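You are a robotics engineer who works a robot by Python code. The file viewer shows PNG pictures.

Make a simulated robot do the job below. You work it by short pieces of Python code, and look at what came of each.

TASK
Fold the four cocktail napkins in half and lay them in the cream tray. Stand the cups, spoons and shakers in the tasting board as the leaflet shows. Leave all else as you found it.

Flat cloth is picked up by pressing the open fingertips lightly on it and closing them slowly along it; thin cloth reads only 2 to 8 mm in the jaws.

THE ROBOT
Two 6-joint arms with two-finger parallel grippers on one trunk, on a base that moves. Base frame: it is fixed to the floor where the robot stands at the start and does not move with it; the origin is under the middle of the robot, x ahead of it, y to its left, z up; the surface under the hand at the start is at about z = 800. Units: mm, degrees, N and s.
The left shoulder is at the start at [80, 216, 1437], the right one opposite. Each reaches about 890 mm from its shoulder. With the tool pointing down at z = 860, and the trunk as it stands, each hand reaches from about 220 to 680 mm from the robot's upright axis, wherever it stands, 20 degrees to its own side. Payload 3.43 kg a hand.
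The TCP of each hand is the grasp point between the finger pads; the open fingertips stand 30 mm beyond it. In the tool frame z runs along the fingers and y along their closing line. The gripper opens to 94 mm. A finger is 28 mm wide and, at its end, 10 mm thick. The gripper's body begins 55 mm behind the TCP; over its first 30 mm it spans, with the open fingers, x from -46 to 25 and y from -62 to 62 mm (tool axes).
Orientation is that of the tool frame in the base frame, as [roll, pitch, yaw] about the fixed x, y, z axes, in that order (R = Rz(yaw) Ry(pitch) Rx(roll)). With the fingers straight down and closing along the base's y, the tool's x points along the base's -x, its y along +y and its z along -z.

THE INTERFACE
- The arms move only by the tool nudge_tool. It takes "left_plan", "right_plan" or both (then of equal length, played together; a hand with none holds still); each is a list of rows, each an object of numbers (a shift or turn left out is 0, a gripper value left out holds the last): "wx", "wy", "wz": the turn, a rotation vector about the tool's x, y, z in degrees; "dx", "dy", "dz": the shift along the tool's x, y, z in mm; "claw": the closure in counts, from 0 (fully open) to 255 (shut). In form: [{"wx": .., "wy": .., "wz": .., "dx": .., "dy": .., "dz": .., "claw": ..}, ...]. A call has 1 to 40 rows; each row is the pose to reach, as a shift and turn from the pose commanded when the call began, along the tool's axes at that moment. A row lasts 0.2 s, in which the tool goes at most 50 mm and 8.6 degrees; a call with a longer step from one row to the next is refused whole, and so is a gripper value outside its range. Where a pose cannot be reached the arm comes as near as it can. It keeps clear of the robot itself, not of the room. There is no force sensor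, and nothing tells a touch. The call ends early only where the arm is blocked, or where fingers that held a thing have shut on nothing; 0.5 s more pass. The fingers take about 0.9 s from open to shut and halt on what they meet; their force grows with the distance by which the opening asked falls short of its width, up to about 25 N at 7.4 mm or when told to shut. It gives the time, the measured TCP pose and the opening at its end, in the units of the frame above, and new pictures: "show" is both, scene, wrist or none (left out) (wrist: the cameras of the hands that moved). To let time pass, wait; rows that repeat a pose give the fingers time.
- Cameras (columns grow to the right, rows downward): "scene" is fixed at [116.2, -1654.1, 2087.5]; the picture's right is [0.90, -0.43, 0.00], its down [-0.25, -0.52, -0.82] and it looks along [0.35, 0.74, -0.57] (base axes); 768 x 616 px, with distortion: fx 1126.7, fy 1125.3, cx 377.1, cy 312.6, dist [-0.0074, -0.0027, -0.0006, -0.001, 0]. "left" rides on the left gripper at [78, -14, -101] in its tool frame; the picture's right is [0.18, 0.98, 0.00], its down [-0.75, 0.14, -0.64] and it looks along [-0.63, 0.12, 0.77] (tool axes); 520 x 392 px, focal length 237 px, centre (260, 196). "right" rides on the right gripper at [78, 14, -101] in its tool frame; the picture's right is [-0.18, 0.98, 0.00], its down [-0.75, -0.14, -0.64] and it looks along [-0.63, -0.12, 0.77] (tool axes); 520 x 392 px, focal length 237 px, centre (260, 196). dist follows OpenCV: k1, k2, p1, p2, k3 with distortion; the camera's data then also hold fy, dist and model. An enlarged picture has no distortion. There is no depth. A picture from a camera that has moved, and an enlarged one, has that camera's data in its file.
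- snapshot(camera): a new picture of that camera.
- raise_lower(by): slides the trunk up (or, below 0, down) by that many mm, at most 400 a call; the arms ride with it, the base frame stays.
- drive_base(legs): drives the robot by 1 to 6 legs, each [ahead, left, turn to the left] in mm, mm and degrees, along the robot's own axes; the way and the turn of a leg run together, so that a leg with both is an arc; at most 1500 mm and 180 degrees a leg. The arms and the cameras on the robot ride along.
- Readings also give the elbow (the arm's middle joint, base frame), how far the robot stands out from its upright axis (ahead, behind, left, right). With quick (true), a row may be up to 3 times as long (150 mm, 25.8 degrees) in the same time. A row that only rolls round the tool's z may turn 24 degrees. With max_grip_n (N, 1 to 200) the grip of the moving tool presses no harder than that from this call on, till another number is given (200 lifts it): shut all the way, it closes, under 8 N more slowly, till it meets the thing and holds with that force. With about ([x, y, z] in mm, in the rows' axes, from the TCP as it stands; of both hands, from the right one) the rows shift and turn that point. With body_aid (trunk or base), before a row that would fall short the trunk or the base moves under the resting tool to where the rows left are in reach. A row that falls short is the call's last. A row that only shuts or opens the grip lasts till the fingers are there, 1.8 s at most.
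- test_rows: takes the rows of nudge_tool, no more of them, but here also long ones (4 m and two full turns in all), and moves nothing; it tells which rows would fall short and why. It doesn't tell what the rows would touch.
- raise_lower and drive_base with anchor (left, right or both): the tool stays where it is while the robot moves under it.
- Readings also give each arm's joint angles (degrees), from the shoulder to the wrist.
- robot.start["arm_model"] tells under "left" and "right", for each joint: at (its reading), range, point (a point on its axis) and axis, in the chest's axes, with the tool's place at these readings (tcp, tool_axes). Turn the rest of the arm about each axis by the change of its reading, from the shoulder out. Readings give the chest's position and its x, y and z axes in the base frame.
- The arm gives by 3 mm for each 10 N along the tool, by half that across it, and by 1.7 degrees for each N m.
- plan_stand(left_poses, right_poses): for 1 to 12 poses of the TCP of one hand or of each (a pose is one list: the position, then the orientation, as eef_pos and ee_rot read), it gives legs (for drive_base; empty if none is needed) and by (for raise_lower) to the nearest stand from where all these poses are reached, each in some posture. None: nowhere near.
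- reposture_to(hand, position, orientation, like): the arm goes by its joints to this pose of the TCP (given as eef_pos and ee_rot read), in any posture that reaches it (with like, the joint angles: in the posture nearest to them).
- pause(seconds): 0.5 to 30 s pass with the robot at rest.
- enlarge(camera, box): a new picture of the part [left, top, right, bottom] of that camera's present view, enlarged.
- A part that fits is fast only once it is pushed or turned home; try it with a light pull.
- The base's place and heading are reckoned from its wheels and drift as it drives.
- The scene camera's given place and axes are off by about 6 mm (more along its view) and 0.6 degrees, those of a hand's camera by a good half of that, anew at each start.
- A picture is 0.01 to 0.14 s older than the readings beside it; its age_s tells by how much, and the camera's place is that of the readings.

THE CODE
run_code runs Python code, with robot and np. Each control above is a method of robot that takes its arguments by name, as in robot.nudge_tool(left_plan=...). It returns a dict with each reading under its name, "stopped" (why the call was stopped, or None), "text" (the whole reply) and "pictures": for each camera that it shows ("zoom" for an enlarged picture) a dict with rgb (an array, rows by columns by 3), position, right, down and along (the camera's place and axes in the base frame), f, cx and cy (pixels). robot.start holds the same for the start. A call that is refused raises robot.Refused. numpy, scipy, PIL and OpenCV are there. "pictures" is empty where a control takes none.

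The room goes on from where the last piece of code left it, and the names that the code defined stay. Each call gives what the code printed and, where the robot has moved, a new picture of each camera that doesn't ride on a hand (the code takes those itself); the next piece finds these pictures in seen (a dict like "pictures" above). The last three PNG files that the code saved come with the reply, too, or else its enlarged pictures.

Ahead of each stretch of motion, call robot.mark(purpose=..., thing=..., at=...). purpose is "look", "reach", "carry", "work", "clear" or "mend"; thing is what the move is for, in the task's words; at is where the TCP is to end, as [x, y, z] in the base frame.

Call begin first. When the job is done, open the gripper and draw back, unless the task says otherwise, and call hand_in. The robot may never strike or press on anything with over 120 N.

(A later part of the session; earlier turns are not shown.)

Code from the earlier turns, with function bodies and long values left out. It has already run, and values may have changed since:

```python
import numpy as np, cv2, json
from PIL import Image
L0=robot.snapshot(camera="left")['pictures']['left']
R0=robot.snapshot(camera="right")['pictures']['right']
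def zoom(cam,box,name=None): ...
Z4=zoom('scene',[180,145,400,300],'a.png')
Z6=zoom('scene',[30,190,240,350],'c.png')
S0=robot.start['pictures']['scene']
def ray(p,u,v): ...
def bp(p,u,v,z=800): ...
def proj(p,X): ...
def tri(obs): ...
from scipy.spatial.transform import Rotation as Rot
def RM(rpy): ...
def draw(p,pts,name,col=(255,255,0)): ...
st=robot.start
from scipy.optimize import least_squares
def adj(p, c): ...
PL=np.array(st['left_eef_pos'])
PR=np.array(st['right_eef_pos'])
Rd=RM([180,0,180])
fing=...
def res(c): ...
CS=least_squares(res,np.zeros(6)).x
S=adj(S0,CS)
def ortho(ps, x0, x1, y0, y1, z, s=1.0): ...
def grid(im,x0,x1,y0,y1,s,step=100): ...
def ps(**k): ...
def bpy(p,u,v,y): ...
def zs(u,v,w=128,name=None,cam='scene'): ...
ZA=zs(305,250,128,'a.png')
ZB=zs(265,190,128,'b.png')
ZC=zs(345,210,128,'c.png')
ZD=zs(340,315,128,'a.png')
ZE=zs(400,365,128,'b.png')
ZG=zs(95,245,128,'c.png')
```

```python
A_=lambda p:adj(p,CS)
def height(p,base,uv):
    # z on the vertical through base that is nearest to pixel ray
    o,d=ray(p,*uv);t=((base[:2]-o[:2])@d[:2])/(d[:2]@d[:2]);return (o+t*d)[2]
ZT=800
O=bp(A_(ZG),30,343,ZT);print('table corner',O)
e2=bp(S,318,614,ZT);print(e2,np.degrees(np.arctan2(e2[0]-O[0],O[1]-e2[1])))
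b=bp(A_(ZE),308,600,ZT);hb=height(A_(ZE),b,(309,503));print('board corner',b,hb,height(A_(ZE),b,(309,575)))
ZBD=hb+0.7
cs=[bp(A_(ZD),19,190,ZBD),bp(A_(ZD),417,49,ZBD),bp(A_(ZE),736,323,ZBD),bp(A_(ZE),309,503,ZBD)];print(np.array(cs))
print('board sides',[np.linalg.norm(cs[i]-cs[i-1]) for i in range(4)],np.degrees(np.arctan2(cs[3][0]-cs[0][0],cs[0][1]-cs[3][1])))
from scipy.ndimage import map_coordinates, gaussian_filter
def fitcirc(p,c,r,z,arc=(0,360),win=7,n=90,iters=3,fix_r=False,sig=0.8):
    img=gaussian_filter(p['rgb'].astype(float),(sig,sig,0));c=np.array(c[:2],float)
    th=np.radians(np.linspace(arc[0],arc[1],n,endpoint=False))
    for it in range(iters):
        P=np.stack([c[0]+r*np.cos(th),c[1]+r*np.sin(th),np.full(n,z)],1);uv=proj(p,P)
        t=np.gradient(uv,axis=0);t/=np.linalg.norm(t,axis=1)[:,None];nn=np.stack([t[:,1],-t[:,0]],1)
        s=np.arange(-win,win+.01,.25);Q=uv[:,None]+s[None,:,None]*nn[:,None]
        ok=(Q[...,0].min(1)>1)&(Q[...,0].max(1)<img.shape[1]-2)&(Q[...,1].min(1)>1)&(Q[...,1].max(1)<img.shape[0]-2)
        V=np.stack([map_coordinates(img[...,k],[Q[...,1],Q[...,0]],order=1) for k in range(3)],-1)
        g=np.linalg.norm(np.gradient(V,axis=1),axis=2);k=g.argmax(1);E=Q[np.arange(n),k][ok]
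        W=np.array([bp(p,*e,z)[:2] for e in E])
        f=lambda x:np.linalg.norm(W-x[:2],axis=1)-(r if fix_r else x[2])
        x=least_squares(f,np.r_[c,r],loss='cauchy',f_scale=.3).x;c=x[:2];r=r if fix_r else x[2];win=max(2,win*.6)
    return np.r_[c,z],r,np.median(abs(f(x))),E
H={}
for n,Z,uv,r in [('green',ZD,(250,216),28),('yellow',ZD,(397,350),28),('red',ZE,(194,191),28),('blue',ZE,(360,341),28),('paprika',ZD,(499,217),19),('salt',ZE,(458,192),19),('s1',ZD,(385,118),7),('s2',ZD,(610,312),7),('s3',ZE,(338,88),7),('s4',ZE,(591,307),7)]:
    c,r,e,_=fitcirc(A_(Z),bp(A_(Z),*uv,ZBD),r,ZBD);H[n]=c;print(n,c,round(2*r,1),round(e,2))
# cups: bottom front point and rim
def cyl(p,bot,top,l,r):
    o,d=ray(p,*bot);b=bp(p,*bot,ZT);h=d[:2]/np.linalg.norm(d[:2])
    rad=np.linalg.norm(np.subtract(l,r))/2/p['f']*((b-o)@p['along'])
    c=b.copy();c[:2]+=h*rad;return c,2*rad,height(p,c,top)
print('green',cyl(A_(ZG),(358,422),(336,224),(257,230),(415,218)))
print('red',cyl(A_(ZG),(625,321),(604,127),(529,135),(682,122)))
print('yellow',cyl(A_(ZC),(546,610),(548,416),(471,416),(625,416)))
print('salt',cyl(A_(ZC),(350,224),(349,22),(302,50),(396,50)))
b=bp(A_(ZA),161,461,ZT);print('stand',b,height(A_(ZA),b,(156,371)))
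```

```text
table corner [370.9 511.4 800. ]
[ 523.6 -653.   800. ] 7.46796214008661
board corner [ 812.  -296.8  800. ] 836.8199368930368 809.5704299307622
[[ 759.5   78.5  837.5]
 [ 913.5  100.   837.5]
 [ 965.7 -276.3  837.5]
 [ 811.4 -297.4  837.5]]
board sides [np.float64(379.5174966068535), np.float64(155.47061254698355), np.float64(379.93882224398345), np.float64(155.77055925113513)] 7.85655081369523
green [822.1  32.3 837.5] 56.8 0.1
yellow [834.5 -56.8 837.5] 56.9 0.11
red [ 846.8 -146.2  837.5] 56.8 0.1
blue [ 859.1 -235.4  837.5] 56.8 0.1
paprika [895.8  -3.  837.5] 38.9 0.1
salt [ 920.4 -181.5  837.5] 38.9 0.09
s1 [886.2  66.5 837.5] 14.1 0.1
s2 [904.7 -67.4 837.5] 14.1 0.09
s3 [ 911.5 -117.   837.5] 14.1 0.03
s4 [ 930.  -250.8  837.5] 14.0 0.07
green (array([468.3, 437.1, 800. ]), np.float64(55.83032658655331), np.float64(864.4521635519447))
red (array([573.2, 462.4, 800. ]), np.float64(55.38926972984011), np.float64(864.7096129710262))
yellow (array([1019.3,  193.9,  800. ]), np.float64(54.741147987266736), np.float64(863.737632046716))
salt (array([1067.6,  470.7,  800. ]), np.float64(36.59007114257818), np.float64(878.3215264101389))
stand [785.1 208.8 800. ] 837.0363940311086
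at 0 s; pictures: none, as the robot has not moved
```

```python
AM=st['arm_model']
JI=[0,1,3,4,5,6]
def fk(h,q):
    m=AM[h];T=np.eye(4);pts=[]
    for k,i in enumerate(JI):
        a=np.array(m['axis'][i],float);a/=np.linalg.norm(a);p=np.array(m['point'][i],float)
        pts.append(T[:3,:3]@p+T[:3,3])
        R=Rot.from_rotvec(a*np.radians(q[k]-m['at'][i])).as_matrix()
        J=np.eye(4);J[:3,:3]=R;J[:3,3]=p-R@p;T=T@J
    P=T[:3,:3]@np.array(m['tcp'])+T[:3,3];R=T[:3,:3]@np.array(m['tool_axes']).T
    return P,R,np.array(pts)
LIM={h:np.array([AM[h]['range'][i] for i in JI]) for h in AM}
def Rz(a): return Rot.from_euler('z',a,degrees=True).as_matrix()
SH={'left':np.array([79.6,215.7,0.2]),'right':np.array([79.6,-215.6,0.2])}
LU=np.linalg.norm(np.array(AM['left']['point'][3])-SH['left']);LF=np.linalg.norm(np.array(AM['left']['point'][5])-AM['left']['point'][3]);LW=205.0
print(LU,LF)
# zero-pose geometry for an analytic IK
for h in AM:
    P,R,pts=fk(h,np.zeros(6));print(h,P,np.round(R,2).tolist());print(pts)
    P,R,pts=fk(h,[0,0,90,0,0,0]);print(P,np.round(R,2).tolist());print(pts)
TA=7.5
U=np.array([np.cos(np.radians(TA)),np.sin(np.radians(TA)),0]);V=np.array([-U[1],U[0],0]);O2=np.array([O[0],O[1],0])
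def t2w(u,v,z=0): return O2+U*u+V*v+np.array([0,0,z])
def w2t(X): X=np.array(X,float);return np.array([(X-O2)@U,(X-O2)@V,X[2]])
for n,uv in [('A',(246,377)),('B',(335,458)),('C',(420,318)),('D',(511,396))]:
    print(n,bp(A_(ZA),*uv,837.3),w2t(bp(A_(ZA),*uv,837.3)))
for n,uv,tp in [('A',(246,377),(219,119)),('B',(335,458),(310,196)),('C',(420,318),(398,62)),('D',(511,396),(490,137))]:
    print(height(A_(ZA),bp(A_(ZA),*uv,837.3),tp),end=' ')
print([height(A_(ZA),bp(A_(ZA),335,458,837.3),t) for t in [(327,292),(330,325)]])
for k in H: print(k,w2t(H[k]))
IT={'green':np.array([468.3,437.1,800]),'red':np.array([573.2,462.4,800]),'yellow':np.array([1019.3,193.9,800]),'salt':np.array([1067.6,470.7,800])}
IT['blue']=bp(A_(ZB),485,156,864.2);IT['paprika']=bp(A_(ZB),258,211,878.3)
for k in IT: print(k,IT[k],w2t(IT[k]))
def ortho_t(ps,u0,u1,v0,v1,z,s=1.0):
    us=np.arange(u1,u0,-1/s);vs=np.arange(v1,v0,-1/s)
    X,Y=np.meshgrid(us,vs,indexing='ij');P=O2+X[...,None]*U+Y[...,None]*V+np.array([0,0,z])
    out=np.zeros(X.shape+(3,),np.uint8)
    for p in ps:
        uv=proj(p,P).astype(np.float32);h,w=p['rgb'].shape[:2]
        dep=(P-np.array(p['position']))@np.array(p['along'])
        m=(uv[...,0]>=0)&(uv[...,0]<=w-1)&(uv[...,1]>=0)&(uv[...,1]<=h-1)&(dep>0)
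        im=cv2.remap(p['rgb'],uv[...,0],uv[...,1],cv2.INTER_LINEAR);out[m]=im[m]
    return out
b=bp(A_(ZC),445,446,800);print('tray h',height(A_(ZC),b,(445,362)))
Image.fromarray(grid(ortho_t([S,A_(Z4)],250,750,-450,0,835,2),250,750,-450,0,2,50)).save('a.png')
Image.fromarray(grid(ortho_t([S,A_(Z6)],-20,350,-1300,0,802,1),-20,350,-1300,0,1,50)).save('b.png')
Image.fromarray(grid(ortho_t([R0,L0],-20,350,-1300,0,802,1),-20,350,-1300,0,1,50)).save('c.png')
```

```text
364.3129149508702 319.6855642658893
left [  79.9  215.7 -884.8] [[-1.0, -0.0, 0.0], [-0.0, 1.0, -0.0], [-0.0, -0.0, -1.0]]
[[  79.6  215.7  102.1]
 [  79.6  215.7    0.2]
 [ 116.8  215.7 -362.2]
 [  79.8  215.7 -463.8]
 [  79.8  215.6 -679.8]
 [  79.9  215.6 -749.8]]
[ 639.3  215.7 -399.1] [[0.0, -0.0, 1.0], [-0.0, 1.0, 0.0], [-1.0, -0.0, 0.0]]
[[  79.6  215.7  102.1]
 [  79.6  215.7    0.2]
 [ 116.8  215.7 -362.2]
 [ 218.3  215.7 -399.2]
 [ 434.3  215.6 -399.2]
 [ 504.3  215.7 -399.1]]
right [  79.9 -215.7 -884.7] [[-1.0, 0.0, 0.0], [0.0, 1.0, -0.0], [-0.0, -0.0, -1.0]]
[[  79.6 -215.6  102.1]
 [  79.6 -215.6    0.2]
 [ 116.8 -215.6 -362.2]
 [  79.8 -215.5 -463.8]
 [  79.8 -215.6 -679.7]
 [  79.8 -215.6 -749.7]]
[ 639.3 -215.7 -399.1] [[0.0, 0.0, 1.0], [-0.0, 1.0, -0.0], [-1.0, -0.0, 0.0]]
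[[  79.6 -215.6  102.1]
 [  79.6 -215.6    0.2]
 [ 116.8 -215.6 -362.2]
 [ 218.4 -215.5 -399.2]
 [ 434.3 -215.6 -399.2]
 [ 504.3 -215.6 -399.2]]
A [811.6 191.6 837.3] [ 395.1 -374.6  837.3]
B [819.6 131.5 837.3] [ 395.2 -435.2  837.3]
C [880.8 201.3 837.3] [ 465.1 -374.   837.3]
D [889.1 141.6 837.3] [ 465.5 -434.3  837.3]
940.0113811915073 940.4936221707887 939.9624507570168 940.0876859880302 [np.float64(903.2027047485665), np.float64(890.2568136715367)]
green [ 384.8 -533.9  837.5]
yellow [ 385.4 -623.9  837.5]
red [ 386.  -714.1  837.5]
blue [ 386.5 -804.1  837.5]
paprika [ 453.3 -578.5  837.5]
salt [ 454.4 -758.7  837.5]
s1 [ 452.8 -508.4  837.5]
s2 [ 453.7 -643.5  837.5]
s3 [ 454.  -693.6  837.5]
s4 [ 454.8 -828.7  837.5]
green [468.3 437.1 800. ] [ 86.9 -86.4 800. ]
red [573.2 462.4 800. ] [194.2 -75.  800. ]
yellow [1019.3  193.9  800. ] [ 601.4 -399.4  800. ]
salt [1067.6  470.7  800. ] [ 685.4 -131.3  800. ]
blue [954.1 541.3 864.2] [582.  -46.5 864.2]
paprika [850.2 511.  878.3] [475.1 -63.  878.3]
tray h 835.7840305435277
at 0 s; pictures: a.png, b.png, c.png
```

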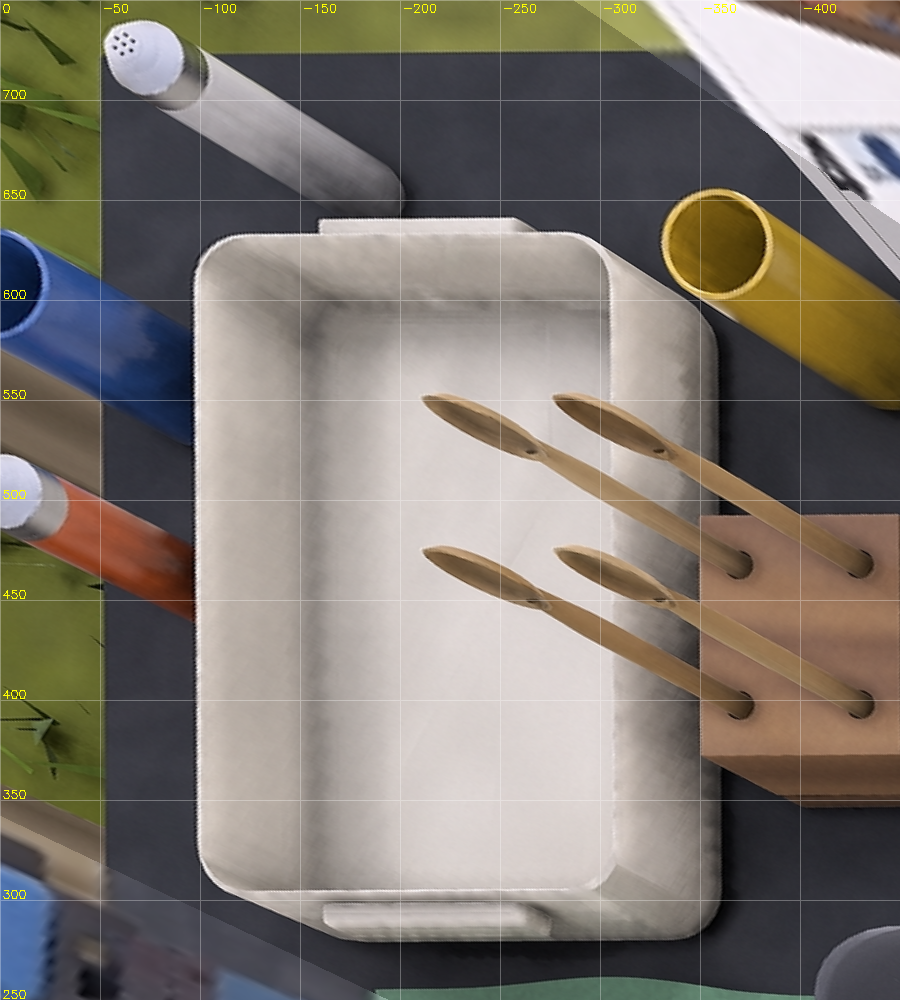

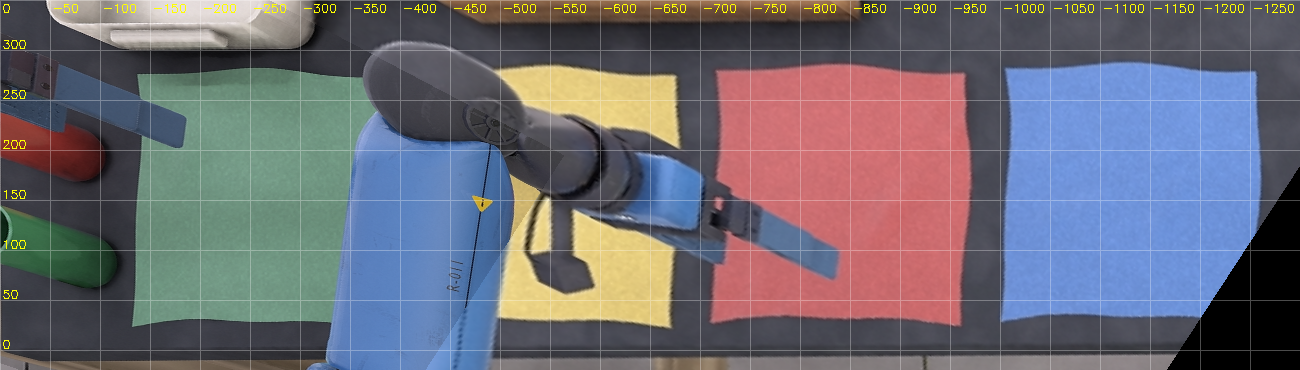

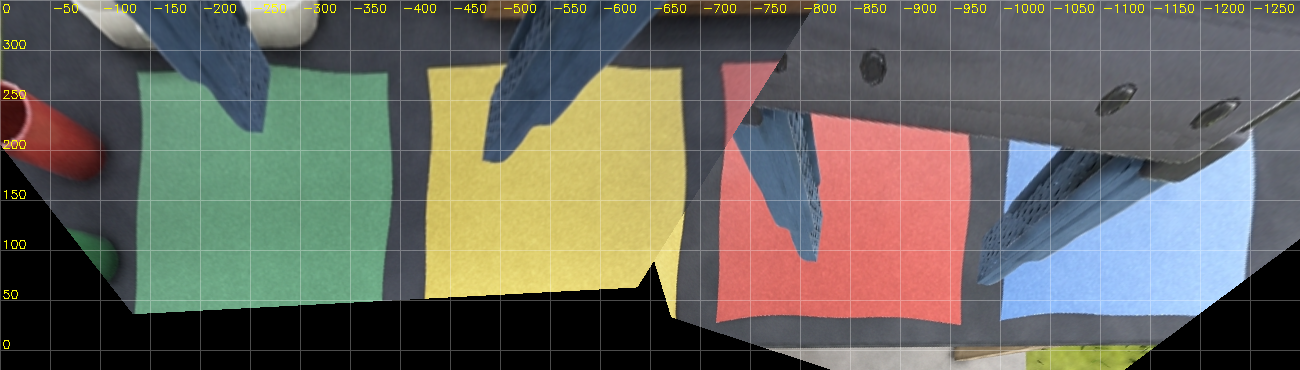

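```python
NC={'green':[(25,-133),(276,-137),(277,-387),(24,-383)],'yellow':[(27,-424),(280,-427),(277,-677),(23,-671)],'red':[(27,-711),(281,-716),(277,-965),(25,-960)],'blue':[(29,-1001),(282,-1005),(278,-1256),(26,-1250)]}
SG=[(-1,1),(1,1),(1,-1),(-1,-1)]
def zoom_at(cam,p,X,w=None):
    u,v=proj(p,X);Hh,Ww=p['rgb'].shape[:2];w=w or Ww/6;hh=w*Hh/Ww
    if not(3<u<Ww-3 and 3<v<Hh-3): return None
    l=np.clip(u-w/2,0,Ww-w);t=np.clip(v-hh/2,0,Hh-hh)
    return zoom(cam,[float(l),float(t),float(l+w),float(t+hh)])
def corner(pz,u,v,sg,z=802,R=14,s=6):
    im=ortho_t([pz],u-R,u+R,v-R,v+R,z,s).astype(float);im=gaussian_filter(im,(1.2,1.2,0));n=im.shape[0]
    us=u+R-np.arange(n)/s;vs=v+R-np.arange(im.shape[1])/s;UU,VV=np.meshgrid(us,vs,indexing='ij')
    d=(UU-u)*sg[0]+(VV-v)*sg[1]
    fg=np.median(im[((UU-u)*sg[0]<-8)&((VV-v)*sg[1]<-8)],0);bg=np.median(im[((UU-u)*sg[0]>8)&((VV-v)*sg[1]>8)],0)
    a=((im-bg)@(fg-bg))/((fg-bg)@(fg-bg)+1e-6);m=(a>.5).astype(np.uint8)
    c=max(cv2.findContours(m,cv2.RETR_EXTERNAL,cv2.CHAIN_APPROX_NONE)[0],key=len)[:,0]
    P=np.stack([us[c[:,1]],vs[c[:,0]]],1);k=(P@np.array(sg)).argmax();c0=P[k]
    inb=(abs(P[:,0]-u)<R-.6)&(abs(P[:,1]-v)<R-.6);D=P-c0;dist=np.linalg.norm(D,axis=1)
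    e1=inb&(dist>2)&(dist<9)&(abs(D[:,0])>abs(D[:,1]));e2=inb&(dist>2)&(dist<9)&(abs(D[:,0])<abs(D[:,1]))
    a1=np.polyfit(P[e1,0],P[e1,1],1);a2=np.polyfit(P[e2,1],P[e2,0],1)
    uu=(a2[0]*a1[1]+a2[1])/(1-a2[0]*a1[0]);vv=a1[0]*uu+a1[1]
    out=im.astype(np.uint8).copy();cv2.drawMarker(out,(int((v+R-vv)*s),int((u+R-uu)*s)),(255,0,255),cv2.MARKER_CROSS,9,1)
    return np.array([uu,vv]),out
OBS=[];tiles=[]
vis={'scene':[('green',0),('green',1),('yellow',2),('yellow',3),('red',0),('red',1),('red',2),('red',3),('blue',0),('blue',1),('blue',2)],
 'left':[('green',1),('green',2),('yellow',1),('yellow',2),('red',1)],'right':[('red',0),('red',3),('blue',0),('yellow',2)]}
P0={'scene':S,'left':L0,'right':R0}
for cam in vis:
    for n,i in vis[cam]:
        z=zoom_at(cam,P0[cam],t2w(*NC[n][i],802));za=A_(z) if cam=='scene' else z
        try:
            c,t=corner(za,*NC[n][i],SG[i]);OBS.append((cam,(n,i),z,proj(za,t2w(*c,802))));print(cam,n,i,c)
        except Exception as e: print(cam,n,i,e);continue
        tiles.append(t[:166,:166])
while len(tiles)%7: tiles.append(tiles[0]*0)
Image.fromarray(np.vstack([np.hstack(tiles[i:i+7]) for i in range(0,len(tiles),7)])).save('a.png')
zoom('left',[130,110,217,175],'b.png');zoom('right',[300,110,387,175],'c.png')
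```

```text
scene green 0 [  23.3 -131.7]
scene green 1 [ 276.1 -137.2]
scene yellow 2 [ 275.5 -677.1]
scene yellow 3 [  23.1 -670.9]
scene red 0 [  27.4 -711.6]
scene red 1 [ 279.8 -716.9]
scene red 2 [ 277.6 -966.5]
scene red 3 [  24.8 -961.5]
scene blue 0 [   28.9 -1001.5]
scene blue 1 [  282.3 -1005.9]
scene blue 2 [  278.9 -1256.7]
left green 1 [ 277.9 -136.6]
left green 2 [ 277.6 -386. ]
left yellow 1 [ 282.4 -426.9]
left yellow 2 [ 282.3 -680. ]
left red 1 [ 286.9 -721.3]
right red 0 [  25.4 -704.7]
right red 3 [  26.2 -960.2]
right blue 0 [  30.7 -999.9]
right yellow 2 [ 272.8 -680.2]
at 0 s; pictures: a.png, b.png, c.png
```

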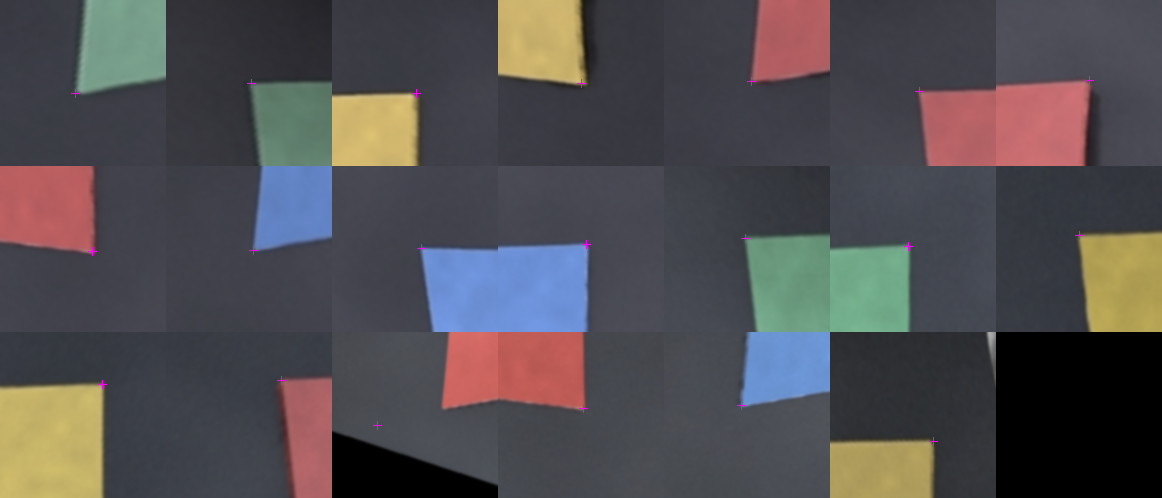

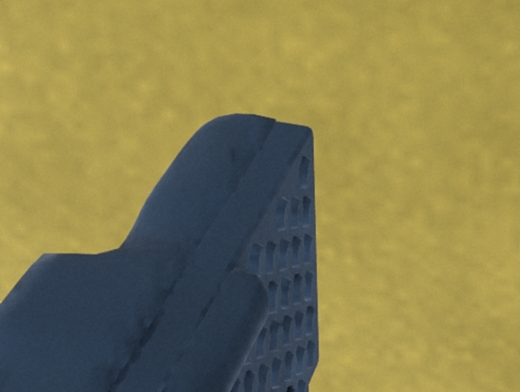

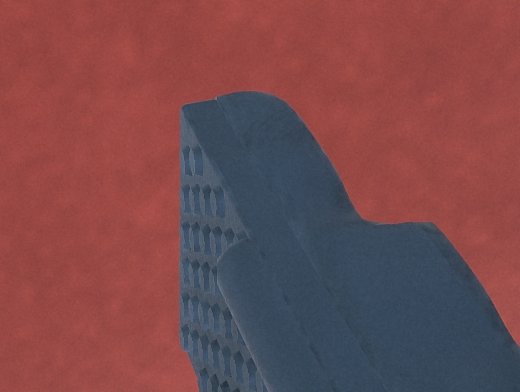

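```python
FZ={}
tl=[]
for h,p0,Pp in(('left',L0,PL),('right',R0,PR)):
    for s in(-1,1):
        z=zoom_at(h,p0,Pp+Rd@[0,47*s,30]);FZ[h,s]=z
        im=np.clip((z['rgb']/255.)**0.7*255,0,255).astype(np.uint8)
        for x in(14,-14):
            q=proj(z,Pp+Rd@[x,47*s,30]);print(h,s,x,q);cv2.drawMarker(im,(int(round(q[0])),int(round(q[1]))),(255,0,255),cv2.MARKER_CROSS,9,1)
        tl.append(im)
Image.fromarray(np.vstack([np.hstack(tl[:2]),np.hstack(tl[2:])])).save('a.png')
```

```text
left -1 14 [257.7  67.9]
left -1 -14 [261.8 309.4]
left 1 14 [309.6  85.8]
left 1 -14 [215.8 294.2]
right -1 14 [210.3  85.5]
right -1 -14 [304.3 294.7]
right 1 14 [262.4  67.4]
right 1 -14 [258.3 309.9]
at 0 s; pictures: a.png
```

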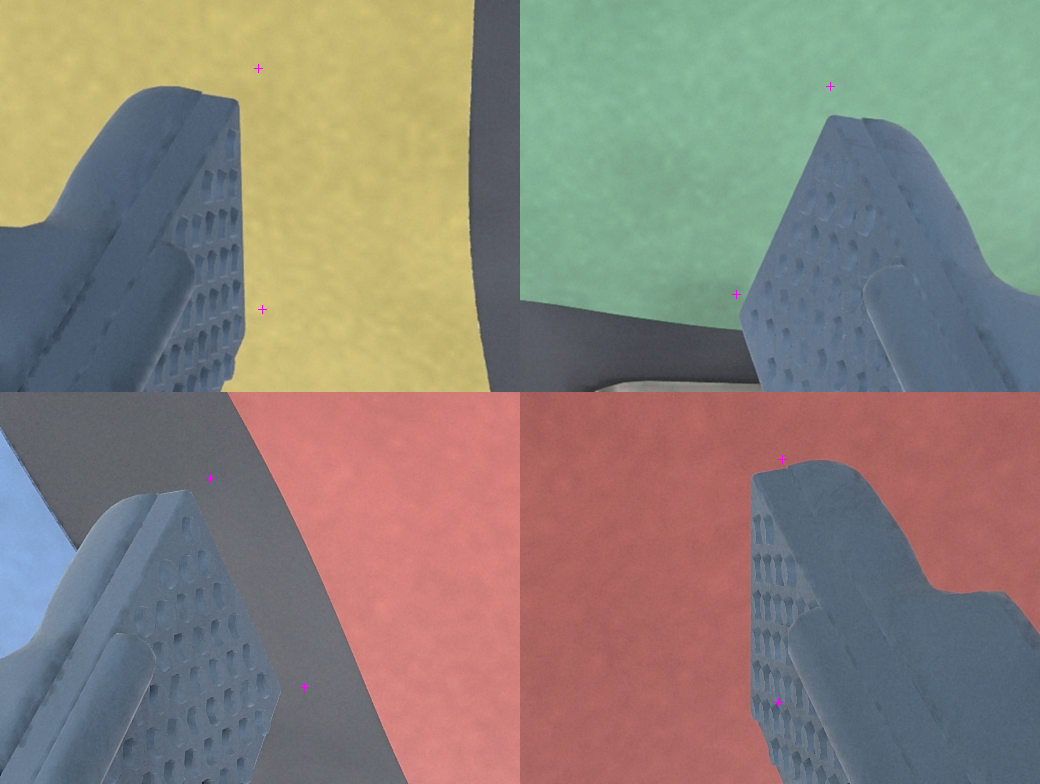

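```python
FO=[('left',-1,1,(239,100)),('left',-1,-1,(246,333)),('left',1,1,(310,115)),('left',1,-1,(219,316)),('right',-1,1,(191,98)),('right',-1,-1,(281,301)),('right',1,1,(232,82)),('right',1,-1,(232,324))]
OB=[o if not(o[0]=='right' and o[1]==('red',0)) else (o[0],o[1],o[2],proj(o[2],t2w(28.3,-715.5,802))) for o in OBS]
keys=sorted({o[1] for o in OB})
def unpack(x):
    return dict(scene=x[:6],left=x[6:12],right=x[12:18]),x[18:21],x[21],{k:x[22+2*i:24+2*i] for i,k in enumerate(keys)}
HP={'left':PL,'right':PR}
def resb(x):
    C,pad,zn,pt=unpack(x);r=[]
    for cam,k,z,uv in OB: r.append((proj(adj(z,C[cam]),np.r_[pt[k],zn])-uv)/(1.5 if cam=='scene' else 2.5))
    for p,X,uv in fing: r.append((proj(adj(p,C['scene']),X)-uv)/3.5)
    for h,s,sx,uv in FO: r.append((proj(adj(FZ[h,s],C[h]),HP[h]+Rd@[sx*pad[0],s*pad[1],pad[2]])-uv)/2.0)
    r+= [C['scene'][:3]/.45,C['scene'][3:]/[4,4,8],C['left'][:3]/.3,C['left'][3:]/2.5,C['right'][:3]/.3,C['right'][3:]/2.5,(pad-[14,47,30])/[1,.5,.7],[(zn-802)/8]]
    return np.concatenate(r)
x0=np.r_[CS,np.zeros(12),14,47,30,802,np.concatenate([t2w(*NC[k[0]][k[1]])[:2] for k in keys])]
sol=least_squares(resb,x0);C,pad,zn,pt=unpack(sol.x)
cov=np.linalg.inv(sol.jac.T@sol.jac)
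print({k:np.round(v,2).tolist() for k,v in C.items()},pad,zn,np.sqrt(cov[21,21]));print(sol.fun)
for k in keys: print(k,w2t(np.r_[pt[k],zn]))
```

```text
{'scene': [0.01, 0.56, -0.22, 2.08, -0.78, 1.7], 'left': [0.23, 0.35, 0.35, -0.35, -2.22, 1.63], 'right': [0.08, 0.0, -0.03, 2.65, -0.36, -2.37]} [13.7 47.4 29.5] 799.5901176061195 0.8002278919418225
[ 0.   0.  -0.1 -0.  -0.2 -0.2  0.  -0.   0.   1.1  0.2  0.3 -0.   0.
 -0.2 -0.3  0.3 -0.4 -0.   0.  -0.  -0.  -0.1  0.1 -0.  -0.  -0.  -0.
  0.1 -0.4  0.3 -0.3  0.5  0.3 -0.3  0.2 -0.2 -0.4 -0.2  0.6  0.4 -0.3
  0.2 -0.2  0.1 -0.5 -0.3 -0.   0.2 -0.1 -0.3  0.2  0.4 -0.9 -0.2  1.6
  0.2 -1.1 -0.6  0.7 -0.7  0.9  0.8  0.2  0.2  1.3 -0.1 -3.   0.   1.3
 -0.5  0.5 -0.2  0.2  0.8  1.2  1.2 -0.1 -0.9  0.7  0.3  0.  -0.1  1.1
 -0.1 -0.9 -0.3  0.7 -0.7 -0.3]
('blue', 0) [  30.4 -999.3  799.6]
('blue', 1) [  284.1 -1003.5   799.6]
('blue', 2) [  281.  -1254.6   799.6]
('green', 0) [  23.8 -129.   799.6]
('green', 1) [ 276.8 -134.1  799.6]
('green', 2) [ 274.7 -384.1  799.6]
('red', 0) [  28.1 -709.8  799.6]
('red', 1) [ 281.2 -714.4  799.6]
('red', 2) [ 279.3 -964.1  799.6]
('red', 3) [  26.1 -959.1  799.6]
('yellow', 1) [ 279.1 -424.7  799.6]
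('yellow', 2) [ 276.8 -674.2  799.6]
('yellow', 3) [  24.1 -668.5  799.6]
at 0 s; pictures: none, as the robot has not moved
```

```python
CS=C['scene'].copy();CH={'left':C['left'].copy(),'right':C['right'].copy()};S=adj(S0,CS)
ZT=798.8
b=bp(A_(ZE),308,600,ZT);ZBD=height(A_(ZE),b,(309,503))+.6;print(ZBD)
for n,Z,uv,r in [('green',ZD,(250,216),28),('yellow',ZD,(397,350),28),('red',ZE,(194,191),28),('blue',ZE,(360,341),28),('paprika',ZD,(499,217),19),('salt',ZE,(458,192),19),('s1',ZD,(385,118),7),('s2',ZD,(610,312),7),('s3',ZE,(338,88),7),('s4',ZE,(591,307),7)]:
    c,r,e,_=fitcirc(A_(Z),bp(A_(Z),*uv,ZBD),r,ZBD);H[n]=c;print(n,w2t(c),round(2*r,1))
ZC_TOP=ZT+64;ZS_TOP=ZT+78.3
for n,Z,uv in[('green',ZG,(336,224)),('red',ZG,(604,127)),('yellow',ZC,(548,416)),('blue',ZB,(485,156))]: IT[n]=bp(A_(Z),*uv,ZC_TOP)
IT['salt']=bp(A_(ZC),349,22,ZS_TOP);IT['paprika']=bp(A_(ZB),258,211,ZS_TOP)
for n,uv in [('A',(246,377)),('B',(335,458)),('C',(420,318)),('D',(511,396))]: IT[n]=bp(A_(ZA),*uv,ZBD)
for k in IT: print(k,w2t(IT[k]))
print('leaflet',w2t(bp(S,372,286,ZT)),w2t(bp(S,502,393,ZT)),w2t(bp(S,580,359,ZT)))
for uu in(620,650,680,710):
    o,d=ray(S,437,151);t=(uu-w2t(o)[0])/(d@U);print(w2t(o+t*d))
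print('legs',w2t(bp(S,104,516,0)),w2t(bp(S,113,527,0)),w2t(bp(S,135,520,0)))
def Ry(a): return Rot.from_euler('y',a,degrees=True).as_matrix()
def Rx(a): return Rot.from_euler('x',a,degrees=True).as_matrix()
R00=np.diag([-1.,1,-1])
aU=np.degrees(np.arctan2(37.2,362.4));aF=np.degrees(np.arctan2(-37.,317.6))
def wrap(a): return (np.asarray(a)+180)%360-180
def ik(h,P,R,base):
    # base: x,y,heading,chest z ; returns q, slack, elbow, wrist, shoulder (world)
    B=Rz(base[2]);c=np.array([base[0],base[1],base[3]]);p=B.T@(P-c);Rl=B.T@R
    w=p-LW*Rl[:,2]-SH[h];y=np.degrees(np.arctan2(w[1],w[0]));r=np.hypot(w[0],w[1]);d=np.hypot(r,w[2])
    slack=LU+LF-d;dd=min(d,LU+LF-.01)
    g=np.degrees(np.arctan2(r,-w[2]));a=np.degrees(np.arccos(np.clip((LU**2+dd**2-LF**2)/(2*LU*dd),-1,1)));b=np.degrees(np.arccos(np.clip((LF**2+dd**2-LU**2)/(2*LF*dd),-1,1)))
    q2=g-a-aU;q4=g+b-aF-q2
    M=(Rz(y)@Ry(-(q2+q4))).T@Rl@R00.T
    e6=np.degrees(np.arccos(np.clip(M[2,2],-1,1)));e5=np.degrees(np.arctan2(M[1,2],M[0,2]));e7=np.degrees(np.arctan2(M[2,1],-M[2,0]))
    s=1 if h=='left' else -1
    q=np.array([s*y,q2,q4,s*e5,-e6,e7])
    el=SH[h]+Rz(y)@np.array([LU*np.sin(np.radians(g-a)),0,-LU*np.cos(np.radians(g-a))])
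    return q,slack,c+B@el,c+B@(w+SH[h]),c+B@SH[h]
print(ik('left',PL,Rd,[0.4,-0.1,0,1436.9]));print(ik('right',PR,Rd,[0.4,-0.1,0,1436.9]))
Pt=np.array([500,100,1000.]);Rt=Rz(30)@Rx(20)@Rd
for h in AM:
    q=ik(h,Pt,Rt,[0,0,0,1436.9])[0];P,R,_=fk(h,q);print(q,P+[0,0,1436.9],np.abs(R-Rt).max())
```

```text
836.2480851207648
green [ 385.4 -532.3  836.2] 56.8
yellow [ 386.2 -622.3  836.2] 56.9
red [ 386.8 -712.4  836.2] 56.8
blue [ 387.5 -802.5  836.2] 56.8
paprika [ 454.  -576.8  836.2] 38.9
salt [ 455.3 -756.9  836.2] 39.0
s1 [ 453.4 -506.7  836.2] 14.1
s2 [ 454.5 -641.8  836.2] 14.1
s3 [ 454.8 -691.8  836.2] 14.1
s4 [ 455.9 -827.   836.2] 14.0
green [ 90.2 -85.7 862.8]
red [196.2 -73.3 862.8]
yellow [ 601.9 -398.2  862.8]
salt [ 686.2 -129.7  877.1]
blue [582.3 -44.6 862.8]
paprika [475.1 -61.5 877.1]
A [ 395.4 -373.3  836.2]
B [ 395.6 -433.9  836.2]
C [ 465.4 -372.6  836.2]
D [ 465.8 -432.8  836.2]
leaflet [ 533.  -502.4  798.8] [ 539.5 -921.8  798.8] [ 727.1 -922.1  798.8]
[ 620.  -588.8 1121.1]
[ 650.  -549.2 1096. ]
[ 680.  -509.5 1070.8]
[ 710.  -469.8 1045.7]
legs [ 35.1 -21.1   0. ] [ 39.3 -69.8   0. ] [ 95.8 -77.2   0. ]
(array([  -7.8,   21. ,   92.4,   -0. , -113.5,    7.8]), np.float64(159.0135651477932), array([ 243.2,  193.3, 1112.2]), array([ 546.4,  151.8, 1204.7]), array([  80. ,  215.6, 1437.1]))
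(array([  16.7,   19.1,   82.2,    0. , -101.2,   16.7]), np.float64(121.97315950242489), array([ 227. , -259.7, 1106.7]), array([ 532.3, -351.1, 1132.2]), array([  80. , -215.7, 1437.1]))
[ -21.2   23.3   86.7  -15.1 -124.9   44.1] [ 500.  100. 1000.] 0.0002411429437414181
[ -29.2   28.8   77.8   20.8 -105.8   -5.1] [ 500.1   99.9 1000. ] 0.1462057619871252
at 0 s; pictures: none, as the robot has not moved
```

```python
_ik=ik
def ik(h,P,R,base):
    o=list(_ik(h,P,R,base))
    if h=='right': o[0][5]*=-1
    return o
def tbase(u,v,th,cz): p=t2w(u,v);return [p[0],p[1],TA+th,cz]
RT=Rz(TA)@Rd
def segd(a,b,c,d,n=14):
    t=np.linspace(0,1,n)[:,None];P=a+(b-a)*t;e=d-c;s=np.clip((P-c)@e/(e@e+1e-9),0,1)[:,None];return np.linalg.norm(P-(c+e*s),axis=1).min()
def caps(h,P,R,base):
    q,sl,el,wr,sh=ik(h,P,R,base);cam=P+R@[85,-14 if h=='left' else 14,-105]
    return q,sl,[(sh,el,62),(el,wr,52),(wr,P-R[:,2]*100,50),(cam,P-R[:,2]*130,24)]
def marg(h,q,sl):
    m=np.minimum(q-LIM[h][:,0],LIM[h][:,1]-q).min();return min(m,sl/3)
def pair(u,v,z,base,half=98):
    ql,sl,cl=caps('left',t2w(u-half,v,z),RT,base);qr,sr,cr=caps('right',t2w(u+half,v,z),RT,base)
    d=min(segd(a[0],a[1],b[0],b[1])-a[2]-b[2] for a in cl[1:3] for b in cr[1:3])
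    return min(marg('left',ql,sl),marg('right',qr,sr)),d,ql,qr,sl,sr
out=[]
for ua in(-180,):
  for va in(-310,-340,-380,-420):
    for th in(20,25,30,35,40,45):
      for cz in range(1200,1400,20):
        b=tbase(ua,va,th,cz);r=[pair(468,-240,985,b),pair(468,-150,835,b)]
        out.append((min(x[0] for x in r),min(x[1] for x in r),ua,va,th,cz))
out.sort(reverse=True)
for o in out[:14]: print(np.array(o))
```

```text
[  -1.3  -30.5 -180.  -340.    40.  1320. ]
[  -1.4  -35.5 -180.  -310.    35.  1320. ]
[  -1.5  -35.5 -180.  -310.    35.  1300. ]
[  -1.9  -39.4 -180.  -310.    40.  1320. ]
[  -2.   -32.2 -180.  -310.    30.  1280. ]
[  -2.   -26.9 -180.  -340.    35.  1280. ]
[  -2.1  -19.4 -180.  -380.    40.  1280. ]
[  -2.4  -30.4 -180.  -340.    40.  1300. ]
[  -3.   -12.4 -180.  -420.    45.  1280. ]
[  -3.2  -26.9 -180.  -340.    35.  1300. ]
[  -3.3  -32.2 -180.  -310.    30.  1260. ]
[  -4.   -35.4 -180.  -310.    35.  1280. ]
[  -4.   -39.4 -180.  -310.    40.  1300. ]
[  -4.1  -19.4 -180.  -380.    40.  1300. ]
at 0 s; pictures: none, as the robot has not moved
```

```python
def caps(h,P,R,base):
    q,sl,el,wr,sh=ik(h,P,R,base);cam=P+R@[85,-14 if h=='left' else 14,-105]
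    return q,sl,[(sh,el,58),(el,wr,42),(wr,P-R[:,2]*100,45),(cam,P-R[:,2]*135,22)]
def Rroll(a): return Rz(TA)@Rx(-a)@Rd   # a>0: wrist leans to the left (+v)
print(Rroll(20)[:,2])
SP=[(np.r_[IT[k][:2],836],np.r_[IT[k][:2],935],10) for k in 'ABCD']
def pair(u,v,z,base,half=100,rl=0,rr=0):
    Rl=Rroll(rl);Rr=Rroll(rr)
    ql,sl,cl=caps('left',t2w(u-half,v,z-30)-30*Rl[:,2],Rl,base);qr,sr,cr=caps('right',t2w(u+half,v,z-30)-30*Rr[:,2],Rr,base)
    d=min(segd(a[0],a[1],b[0],b[1])-a[2]-b[2] for a in cl[1:3] for b in cr[1:3])
    d2=min(segd(a[0],a[1],b[0],b[1])-a[2]-b[2] for a in cr[:3] for b in SP)
    return min(marg('left',ql,sl),marg('right',qr,sr)),d,d2,ql,qr,sl,sr
for ua in(-165,-150):
  out=[]
  for va in(-310,-340,-370,-400,-430):
    for th in(25,30,35,40,45,50):
      for cz in range(1240,1380,20):
        b=tbase(ua,va,th,cz);r=[pair(462,-250,980,b,rl=15),pair(462,-150,835,b,rl=20)]
        m=[min(x[i] for x in r) for i in range(3)]
        out.append((min(m[0],m[1]/5,m[2]/5),*m,ua,va,th,cz))
  out.sort(reverse=True)
  for o in out[:8]: print(np.array(o))
b=tbase(*out[0][4:]);print(pair(462,-250,980,b,rl=15));print(pair(462,-150,835,b,rl=20))
```

```text
[ 0.  -0.3 -0.9]
[   0.9    0.9   21.9  130.5 -165.  -310.    35.  1340. ]
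[   0.1    0.1   26.1  123.9 -165.  -340.    40.  1340. ]
[  -0.6   -0.6   33.6  114.6 -165.  -370.    40.  1320. ]
[  -0.8   -0.8   29.4  120.6 -165.  -340.    35.  1320. ]
[  -1.    -1.    15.9  121.4 -165.  -310.    40.  1340. ]
[  -1.5   -1.5   22.7  114.8 -165.  -310.    30.  1300. ]
[  -1.6   -1.6   19.4  116.5 -165.  -310.    35.  1320. ]
[  -1.9   -1.9   25.1  128.3 -165.  -310.    30.  1320. ]
[   1.7    1.7   24.2  134.  -150.  -310.    35.  1360. ]
[   1.3    1.3   28.6  127.8 -150.  -340.    40.  1360. ]
[   0.3    0.3   31.7  123.1 -150.  -340.    35.  1340. ]
[   0.1    0.1   36.1  117.6 -150.  -370.    40.  1340. ]
[  -0.    -0.    18.4  125.6 -150.  -310.    40.  1360. ]
[  -0.7   -0.7   27.2  130.3 -150.  -310.    30.  1340. ]
[  -0.8   -0.8   21.7  119.3 -150.  -310.    35.  1340. ]
[  -1.1   -1.1   24.7  116.1 -150.  -310.    30.  1320. ]
(np.float64(2.0523653913909925), np.float64(24.21386622222178), np.float64(133.99211296954797), array([ -45.1,   41.2,   67.3,   15.3, -105.2,   14.5]), array([  14.9,   37.5,   75.5,    0. , -112.9,   20.1]), np.float64(76.24788742130363), np.float64(100.19592506990568))
(np.float64(1.7133120459001248), np.float64(91.25091015254273), np.float64(167.83186138316094), array([-33.2,  40. ,  42. ,  20.1, -83.1,  -4.4]), array([  5.9,  49.4,  26.6,   0. , -76. ,  29.1]), np.float64(22.47131150302073), np.float64(5.139936137700374))
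at 0 s; pictures: none, as the robot has not moved
```

```python
def Rlean(roll=0,pitch=0,yaw=0): return Rz(TA+yaw)@Rx(-roll)@Ry(-pitch)@Rd   # pitch>0: fingers point away from the robot
print(Rlean(0,10)[:,2])
def poses(u,v,zt,half=100,rl=0,rr=0,pl=0,pr=0,yaw=0):
    # u,v,zt: middle between the two pinches at the fingertips
    Rl=Rlean(rl,pl,yaw);Rr=Rlean(rr,pr,yaw);d=Rz(yaw)@U*half;c=t2w(u,v,zt)
    return (c-d-30*Rl[:,2],Rl),(c+d-30*Rr[:,2],Rr)
def pair(base,*a,**k):
    L,R=poses(*a,**k)
    ql,sl,cl=caps('left',*L,base);qr,sr,cr=caps('right',*R,base)
    d=min(segd(a[0],a[1],b[0],b[1])-a[2]-b[2] for a in cl[1:3] for b in cr[1:4])
    d2=min(segd(a[0],a[1],b[0],b[1])-a[2]-b[2] for a in cr[:3] for b in SP)
    return min(marg('left',ql,sl),marg('right',qr,sr)),d,d2,ql,qr,sl,sr
for ua in(-175,-160):
  out=[]
  for va in(-310,-340,-370,-400):
    for th in(25,30,35,40,45):
      for cz in range(1240,1380,20):
        b=tbase(ua,va,th,cz);r=[pair(b,462,-250,950,rl=15,pl=5,pr=9),pair(b,462,-150,806,rl=20,pl=4,pr=7)]
        m=[min(x[i] for x in r) for i in range(3)]
        out.append((min(m[0],m[1]/4,m[2]/5),*m,ua,va,th,cz))
  out.sort(reverse=True)
  for o in out[:6]: print(np.array(o))
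for cz in(1300,1320,1340):
  out=[]
  for du in range(400,700,25):
    for dv in range(0,300,30):
        b=tbase(155-du,-260-dv,35,cz);r=[pair(b,155,-260,950,rl=15,pl=5,pr=9),pair(b,155,-260,798),pair(b,155,-260,850)]
        m=[min(x[i] for x in r) for i in range(2)]
        out.append((min(m[0],m[1]/4),*m,155-du,-dv,cz))
  out.sort(reverse=True)
  for o in out[:5]: print(np.array(o))
```

```text
[ 0.2  0.  -1. ]
[   4.1    4.1   25.9  119.5 -175.  -370.    40.  1320. ]
[   3.9    3.9   22.   125.2 -175.  -340.    35.  1320. ]
[   3.9    5.6   15.4  136.4 -175.  -310.    35.  1340. ]
[   3.4    3.4   15.5  119.4 -175.  -310.    30.  1300. ]
[   3.2    3.8   12.9  123.  -175.  -310.    35.  1320. ]
[   3.     3.    16.8  116.6 -175.  -340.    40.  1320. ]
[   5.4    5.4   28.5  123.6 -160.  -370.    40.  1340. ]
[   4.9    4.9   24.5  128.9 -160.  -340.    35.  1340. ]
[   4.5    6.3   17.9  140.2 -160.  -310.    35.  1360. ]
[   4.1    4.1   17.8  122.  -160.  -310.    30.  1320. ]
[   4.1    4.1   19.5  120.9 -160.  -340.    40.  1340. ]
[   4.     4.    20.2  135.5 -160.  -310.    30.  1340. ]
[   1.5    2.1    5.9 -470.  -150.  1300. ]
[   1.4    1.4   13.5 -470.  -180.  1300. ]
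[   0.6    0.6    3.3 -495.  -150.  1300. ]
[  -0.5    2.5   -2.2 -470.  -120.  1300. ]
[  -0.6   -0.6    1.2 -445.  -120.  1300. ]
[   1.5    4.7    6.  -470.  -150.  1320. ]
[   1.5    1.5    9.3 -445.  -150.  1320. ]
[   0.7    0.7   16.9 -445.  -180.  1320. ]
[   0.3    0.3   14.7 -470.  -180.  1320. ]
[   0.3    2.1    1.1 -445.  -120.  1320. ]
[   3.5    3.5   17.6 -445.  -180.  1340. ]
[   2.3    4.2    9.4 -445.  -150.  1340. ]
[   1.7    1.7    7.4 -470.  -150.  1340. ]
[   1.4    1.4   13.1 -420.  -150.  1340. ]
[   1.2    2.3    4.7 -420.  -120.  1340. ]
at 0 s; pictures: none, as the robot has not moved
```

```python
CUR=dict(st);D=np.zeros(3)   # true = Rz(D[2]) @ odom + D[:2]
def upd(r):
    for k,v in r.items():
        if k not in('pictures','text'): CUR[k]=v
    if r.get('stopped'): print('STOPPED',r['stopped'])
    return r
def o2w(P): return Rz(D[2])@np.array(P,float)+[D[0],D[1],0]
def w2o(P): return Rz(-D[2])@(np.array(P,float)-[D[0],D[1],0])
def pose(h): return o2w(CUR[h+'_eef_pos']),Rz(D[2])@RM(CUR[h+'_ee_rot'])
def basew():
    c=o2w(CUR['chest position']);a=CUR['chest axes'][0];return [c[0],c[1],np.degrees(np.arctan2(a[1],a[0]))+D[2],c[2]]
def baset():
    b=basew();t=w2t([b[0],b[1],0]);return np.array([t[0],t[1],b[2]-TA,b[3]])
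def hc(p,h,Dd=None):
    Dd=D if Dd is None else Dd
    q=adj(p,CH[h]);R=Rz(Dd[2])
    for k in('right','down','along'): q[k]=R@q[k]
    q['position']=R@q['position']+[Dd[0],Dd[1],0];return q
CLAW={'left':0,'right':0}
cl=lambda w:float(np.clip(255*(1-w/94),0,255))
def mkrows(W,start=None,v=200,acc=450,wv=36,blend=40):
    # W: {hand:[(P,R,width or None),...]} true frame; v and blend: number or list per waypoint
    hs=list(W);n=len(W[hs[0]]);K=[]
    for h in hs:
        P0,R0_=(start or {}).get(h) or pose(h);c=CLAW[h];k=[np.r_[0,0,0,0,0,0,c]]
        for P,R,w in W[h]:
            c=c if w is None else cl(w);k.append(np.r_[R0_.T@(P-P0),np.degrees(Rot.from_matrix(R0_.T@R).as_rotvec()),c])
        K.append(np.array(k))
    K=np.hstack(K);vs=np.broadcast_to(v,n).astype(float);bl=np.broadcast_to(blend,n).astype(float)
    def met(d,vv):
        d=d.reshape(-1,7);return max(np.linalg.norm(d[:,:3],axis=1).max(),np.linalg.norm(d[:,3:6],axis=1).max()*vv/wv,abs(d[:,6]).max()*vv/220,1e-6)
    Ls=[met(K[i+1]-K[i],vs[i]) for i in range(n)];X=[K[0]];VV=[vs[0]];prev=K[0]
    for i in range(n):
        if i<n-1:
            b=min(bl[i],Ls[i]*.5,Ls[i+1]*.5);a=K[i+1]+(K[i]-K[i+1])*b/Ls[i];c=K[i+1]+(K[i+2]-K[i+1])*b/Ls[i+1]
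        else: a=K[i+1]
        for t in np.linspace(0,1,60)[1:]: X.append(prev+(a-prev)*t);VV.append(vs[i])
        if i<n-1:
            for t in np.linspace(0,1,30)[1:]: X.append((1-t)**2*a+2*t*(1-t)*K[i+1]+t*t*c);VV.append(vs[i]+(vs[i+1]-vs[i])*t)
            prev=c
    X=np.array(X);VV=np.array(VV);ds=np.array([met(X[i+1]-X[i],VV[i+1]) for i in range(len(X)-1)])
    sp=VV.copy();sp[0]=sp[-1]=min(10,VV.min())
    for i in range(len(ds)): sp[i+1]=min(sp[i+1],np.sqrt(sp[i]**2+2*acc*ds[i]))
    for i in range(len(ds)-1,-1,-1): sp[i]=min(sp[i],np.sqrt(sp[i+1]**2+2*acc*ds[i]))
    T=np.r_[0,np.cumsum(ds/((sp[1:]+sp[:-1])/2))];N=max(1,int(np.ceil(T[-1]/.2-1e-6)));tt=np.linspace(0,T[-1],N+1)[1:]
    Y=np.stack([np.interp(tt,T,X[:,j]) for j in range(X.shape[1])],1)
    return {h:Y[:,7*i:7*i+7] for i,h in enumerate(hs)}
def torows(Y): return [dict(dx=round(y[0],2),dy=round(y[1],2),dz=round(y[2],2),wx=round(y[3],2),wy=round(y[4],2),wz=round(y[5],2),claw=int(round(y[6]))) for y in np.array(Y).tolist()]
def rowposes(h,Y,start=None):
    P0,R0_=(start or {}).get(h) or pose(h);return [(P0+R0_@y[:3],R0_@Rot.from_rotvec(np.radians(y[3:6])).as_matrix()) for y in Y]
def check(Y,start=None,base=None):
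    base=base or basew();n=len(next(iter(Y.values())));PP={h:(rowposes(h,Y[h],start) if h in Y else [(start or {}).get(h) or pose(h)]*n) for h in('left','right')}
    m={h:99 for h in Y};dmin=999
    for i in range(n):
        c={h:caps(h,*PP[h][i],base) for h in PP}
        for h in Y: m[h]=min(m[h],marg(h,c[h][0],c[h][1]))
        dmin=min(dmin,min(segd(a[0],a[1],b[0],b[1])-a[2]-b[2] for a in c['left'][2] for b in c['right'][2]))
    print('rows',n,'margin',{h:round(float(x),1) for h,x in m.items()},'arm gap',round(dmin,1))
def test(Y):
    t=robot.test_rows(**{h+'_plan':torows(Y[h]) for h in Y})['text'];print(t);return t
def run(Y,**k):
    r=upd(robot.nudge_tool(**{h+'_plan':torows(Y[h]) for h in Y},**k))
    for h in Y: CLAW[h]=float(Y[h][-1][6])
    return r
def stat():
    print('t',CUR['time'],'base',baset(),*[(h,w2t(pose(h)[0]),CUR[h+'_gripper_width']) for h in('left','right')])
def mark(p,thing,at): robot.mark(purpose=p,thing=thing,at=[round(float(x),1) for x in w2o(at)])
def legs_to(pts):
    # pts: (u,v,theta) in the table frame
    b=baset()[:3];out=[]
    for p in pts:
        d=Rz(-b[2])@np.array([p[0]-b[0],p[1]-b[1],0]);a=np.radians(p[2]-b[2])
        if abs(a)>1e-4:
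            M=np.array([[np.sin(a)/a,-(1-np.cos(a))/a],[(1-np.cos(a))/a,np.sin(a)/a]]);d=np.linalg.solve(M,d[:2])
        out.append([round(float(d[0]),1),round(float(d[1]),1),round(float(np.degrees(a)),2)]);b=np.array(p,float)
    return out
NK={'green':(150.5,-257.5),'yellow':(152,-547.5),'red':(153.7,-837),'blue':(156,-1127)}
# mean outline of each napkin from the calibrated pictures
for cams in([hc(L0,'left')],[S]):
    im=ortho_t(cams,-20,350,-1300,-100,799.6,2);hsv=cv2.cvtColor(im,cv2.COLOR_RGB2HSV);m=(hsv[...,2]>120)&(hsv[...,1]>50)
    for n,(uc,vc) in NK.items():
        o=[]
        for uu in(55,100,155,210,255):
            row=m[int((350-uu)*2)];c=int((-100-vc)*2);a=np.where(~row[:c-200])[0];b=np.where(~row[c+200:])[0]
            if len(a) and len(b): o.append((round(-100-(a[-1]+b[0]+c+200)/4,1),round((b[0]+c+200-a[-1])/2)))
        print(n,[(float(a),b) for a,b in o])
stat();print(legs_to([(-434,-445,38)]))
```

```text
green [(-256.0, 248), (-258.2, 250), (-262.5, 255), (-263.2, 248), (-261.2, 248)]
yellow [(-534.5, 226), (-540.0, 235), (-552.0, 256), (-553.5, 250), (-551.2, 250)]
red [(-836.8, 200), (-836.8, 200), (-836.8, 200), (-836.8, 200), (-827.2, 220)]
blue [(-1126.8, 200), (-1126.8, 200), (-1126.8, 200), (-1126.8, 200), (-1126.8, 200)]
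green [(-314.5, 361), (-319.0, 366), (-302.8, 328), (-294.8, 276), (-249.5, 220)]
yellow [(-401.2, 534), (-404.0, 536), (-418.5, 560), (-547.2, 200), (-560.8, 228)]
red [(-834.5, 250), (-842.0, 240), (-849.8, 236), (-841.5, 251), (-839.0, 248)]
blue [(-1113.5, 227), (-1121.0, 241), (-1130.0, 257), (-1132.2, 252), (-1130.2, 250)]
t 0.0 base [-434.1 -458.8   -7.5 1436.9] ('left', array([ 127. , -379.4,  999.7]), 94.0) ('right', array([  47.4, -876.2,  927.2]), 94.0)
[[3.8, 13.6, 45.5]]
at 0 s; pictures: none, as the robot has not moved
```

```python
NK={'green':(157,-258.7,-1.3),'yellow':(158,-548,-1.5),'red':(160,-838,-1.2),'blue':(162,-1128,-1.3)}
u,v,yw=NK['green']
mark('reach','green napkin',t2w(u,v,960))
r=upd(robot.drive_base(legs=legs_to([(-434,-445,38)])));stat()
L,R=poses(u,v,930,yaw=yw)
Y=mkrows({'left':[(*L,60)],'right':[(*R,60)]});check(Y);test(Y)
b=basew();b[3]-=100
print(pair(b,u,v,797,yaw=yw));print(pair(b,u,v,950,rl=15,pl=5,pr=9))
```

```text
t 2.6 base [-433.3 -445.5   36.9 1436.8] ('left', array([-88.1,   4.1, 999.7]), 94.0) ('right', array([ 202.7, -406.4,  926.8]), 94.0)
rows 10 margin {'left': 1.7, 'right': 12.8} arm gap 23.1
every row is in reach
(np.float64(7.982021680733624), np.float64(27.2115579566763), np.float64(123.24404967123951), array([-40.1,  35.1,  56.2,  -0. , -91.3,   1.9]), array([  5. ,  42.4,  43. ,   0. , -85.4,  33.2]), np.float64(48.898907830931535), np.float64(23.94606504220087))
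(np.float64(2.5467050478383157), np.float64(41.153909121571886), np.float64(187.6606434022938), array([ -34. ,   34.9,   82.8,   16.5, -112.5,    4.8]), array([   2.8,   38.4,   77.6,   -5.3, -108.5,   32.1]), np.float64(124.02245432364066), np.float64(107.04998277516734))
at 3 s; pictures: scene
```

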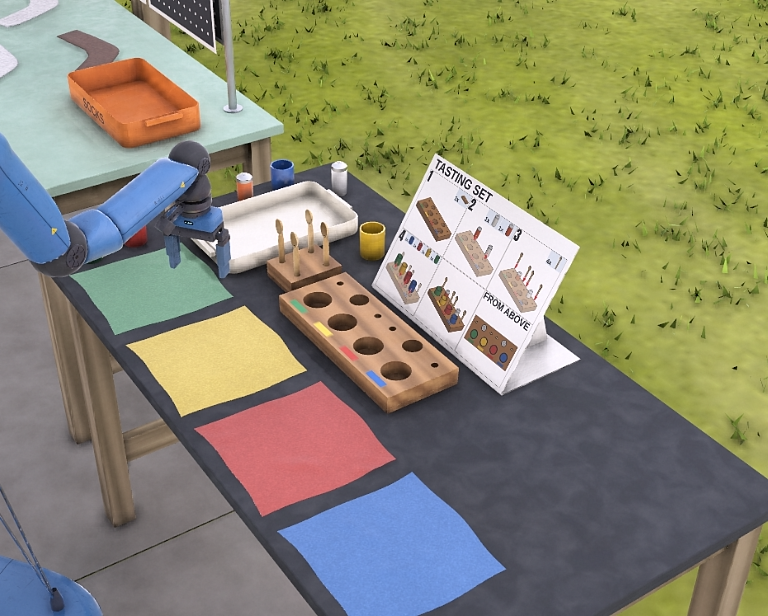

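```python
REF=[A_(zs(*q,w)) for q,w in[((150,290),200),((215,360),220),((295,447),230),((392,530),250)]]
Image.fromarray(grid(ortho_t(REF,-20,350,-1300,-100,799.6,1),-20,350,-1300,-100,1,50)).save('c.png')
r=run(Y,show='wrist');stat()
def up(p,name,k=2): Image.fromarray(p['rgb']).resize((p['rgb'].shape[1]*k,p['rgb'].shape[0]*k),Image.LANCZOS).save(name)
pl,pr=r['pictures']['left'],r['pictures']['right']
Image.fromarray(np.hstack([pl['rgb'],pr['rgb']])).save('a.png')
Image.fromarray(np.hstack([grid(ortho_t([hc(p,h)],-20,650,-500,0,799.6,1),-20,650,-500,0,1,50) for p,h in((pl,'left'),(pr,'right'))])).save('b.png')
```

```text
Traceback (most recent call last):
  File "code22", line 1, in <module>
    REF=[A_(zs(*q,w)) for q,w in[((150,290),200),((215,360),220),((295,447),230),((392,530),250)]]
            ~~^^^^^^
  File "code9", line 2, in zs
    p=zoom(cam,[u-w/2,v-w*0.4,u+w/2,v+w*0.4],name);return p
  File "code2", line 2, in zoom
    p=robot.enlarge(camera=cam, box=box)['pictures']['zoom']
      ~~~~~~~~~~~~~^^^^^^^^^^^^^^^^^^^^^
Refused: 630.0 is not a number from 0 to 616
at 3 s; pictures: 069_zoom.png, 070_zoom.png, 071_zoom.png
```

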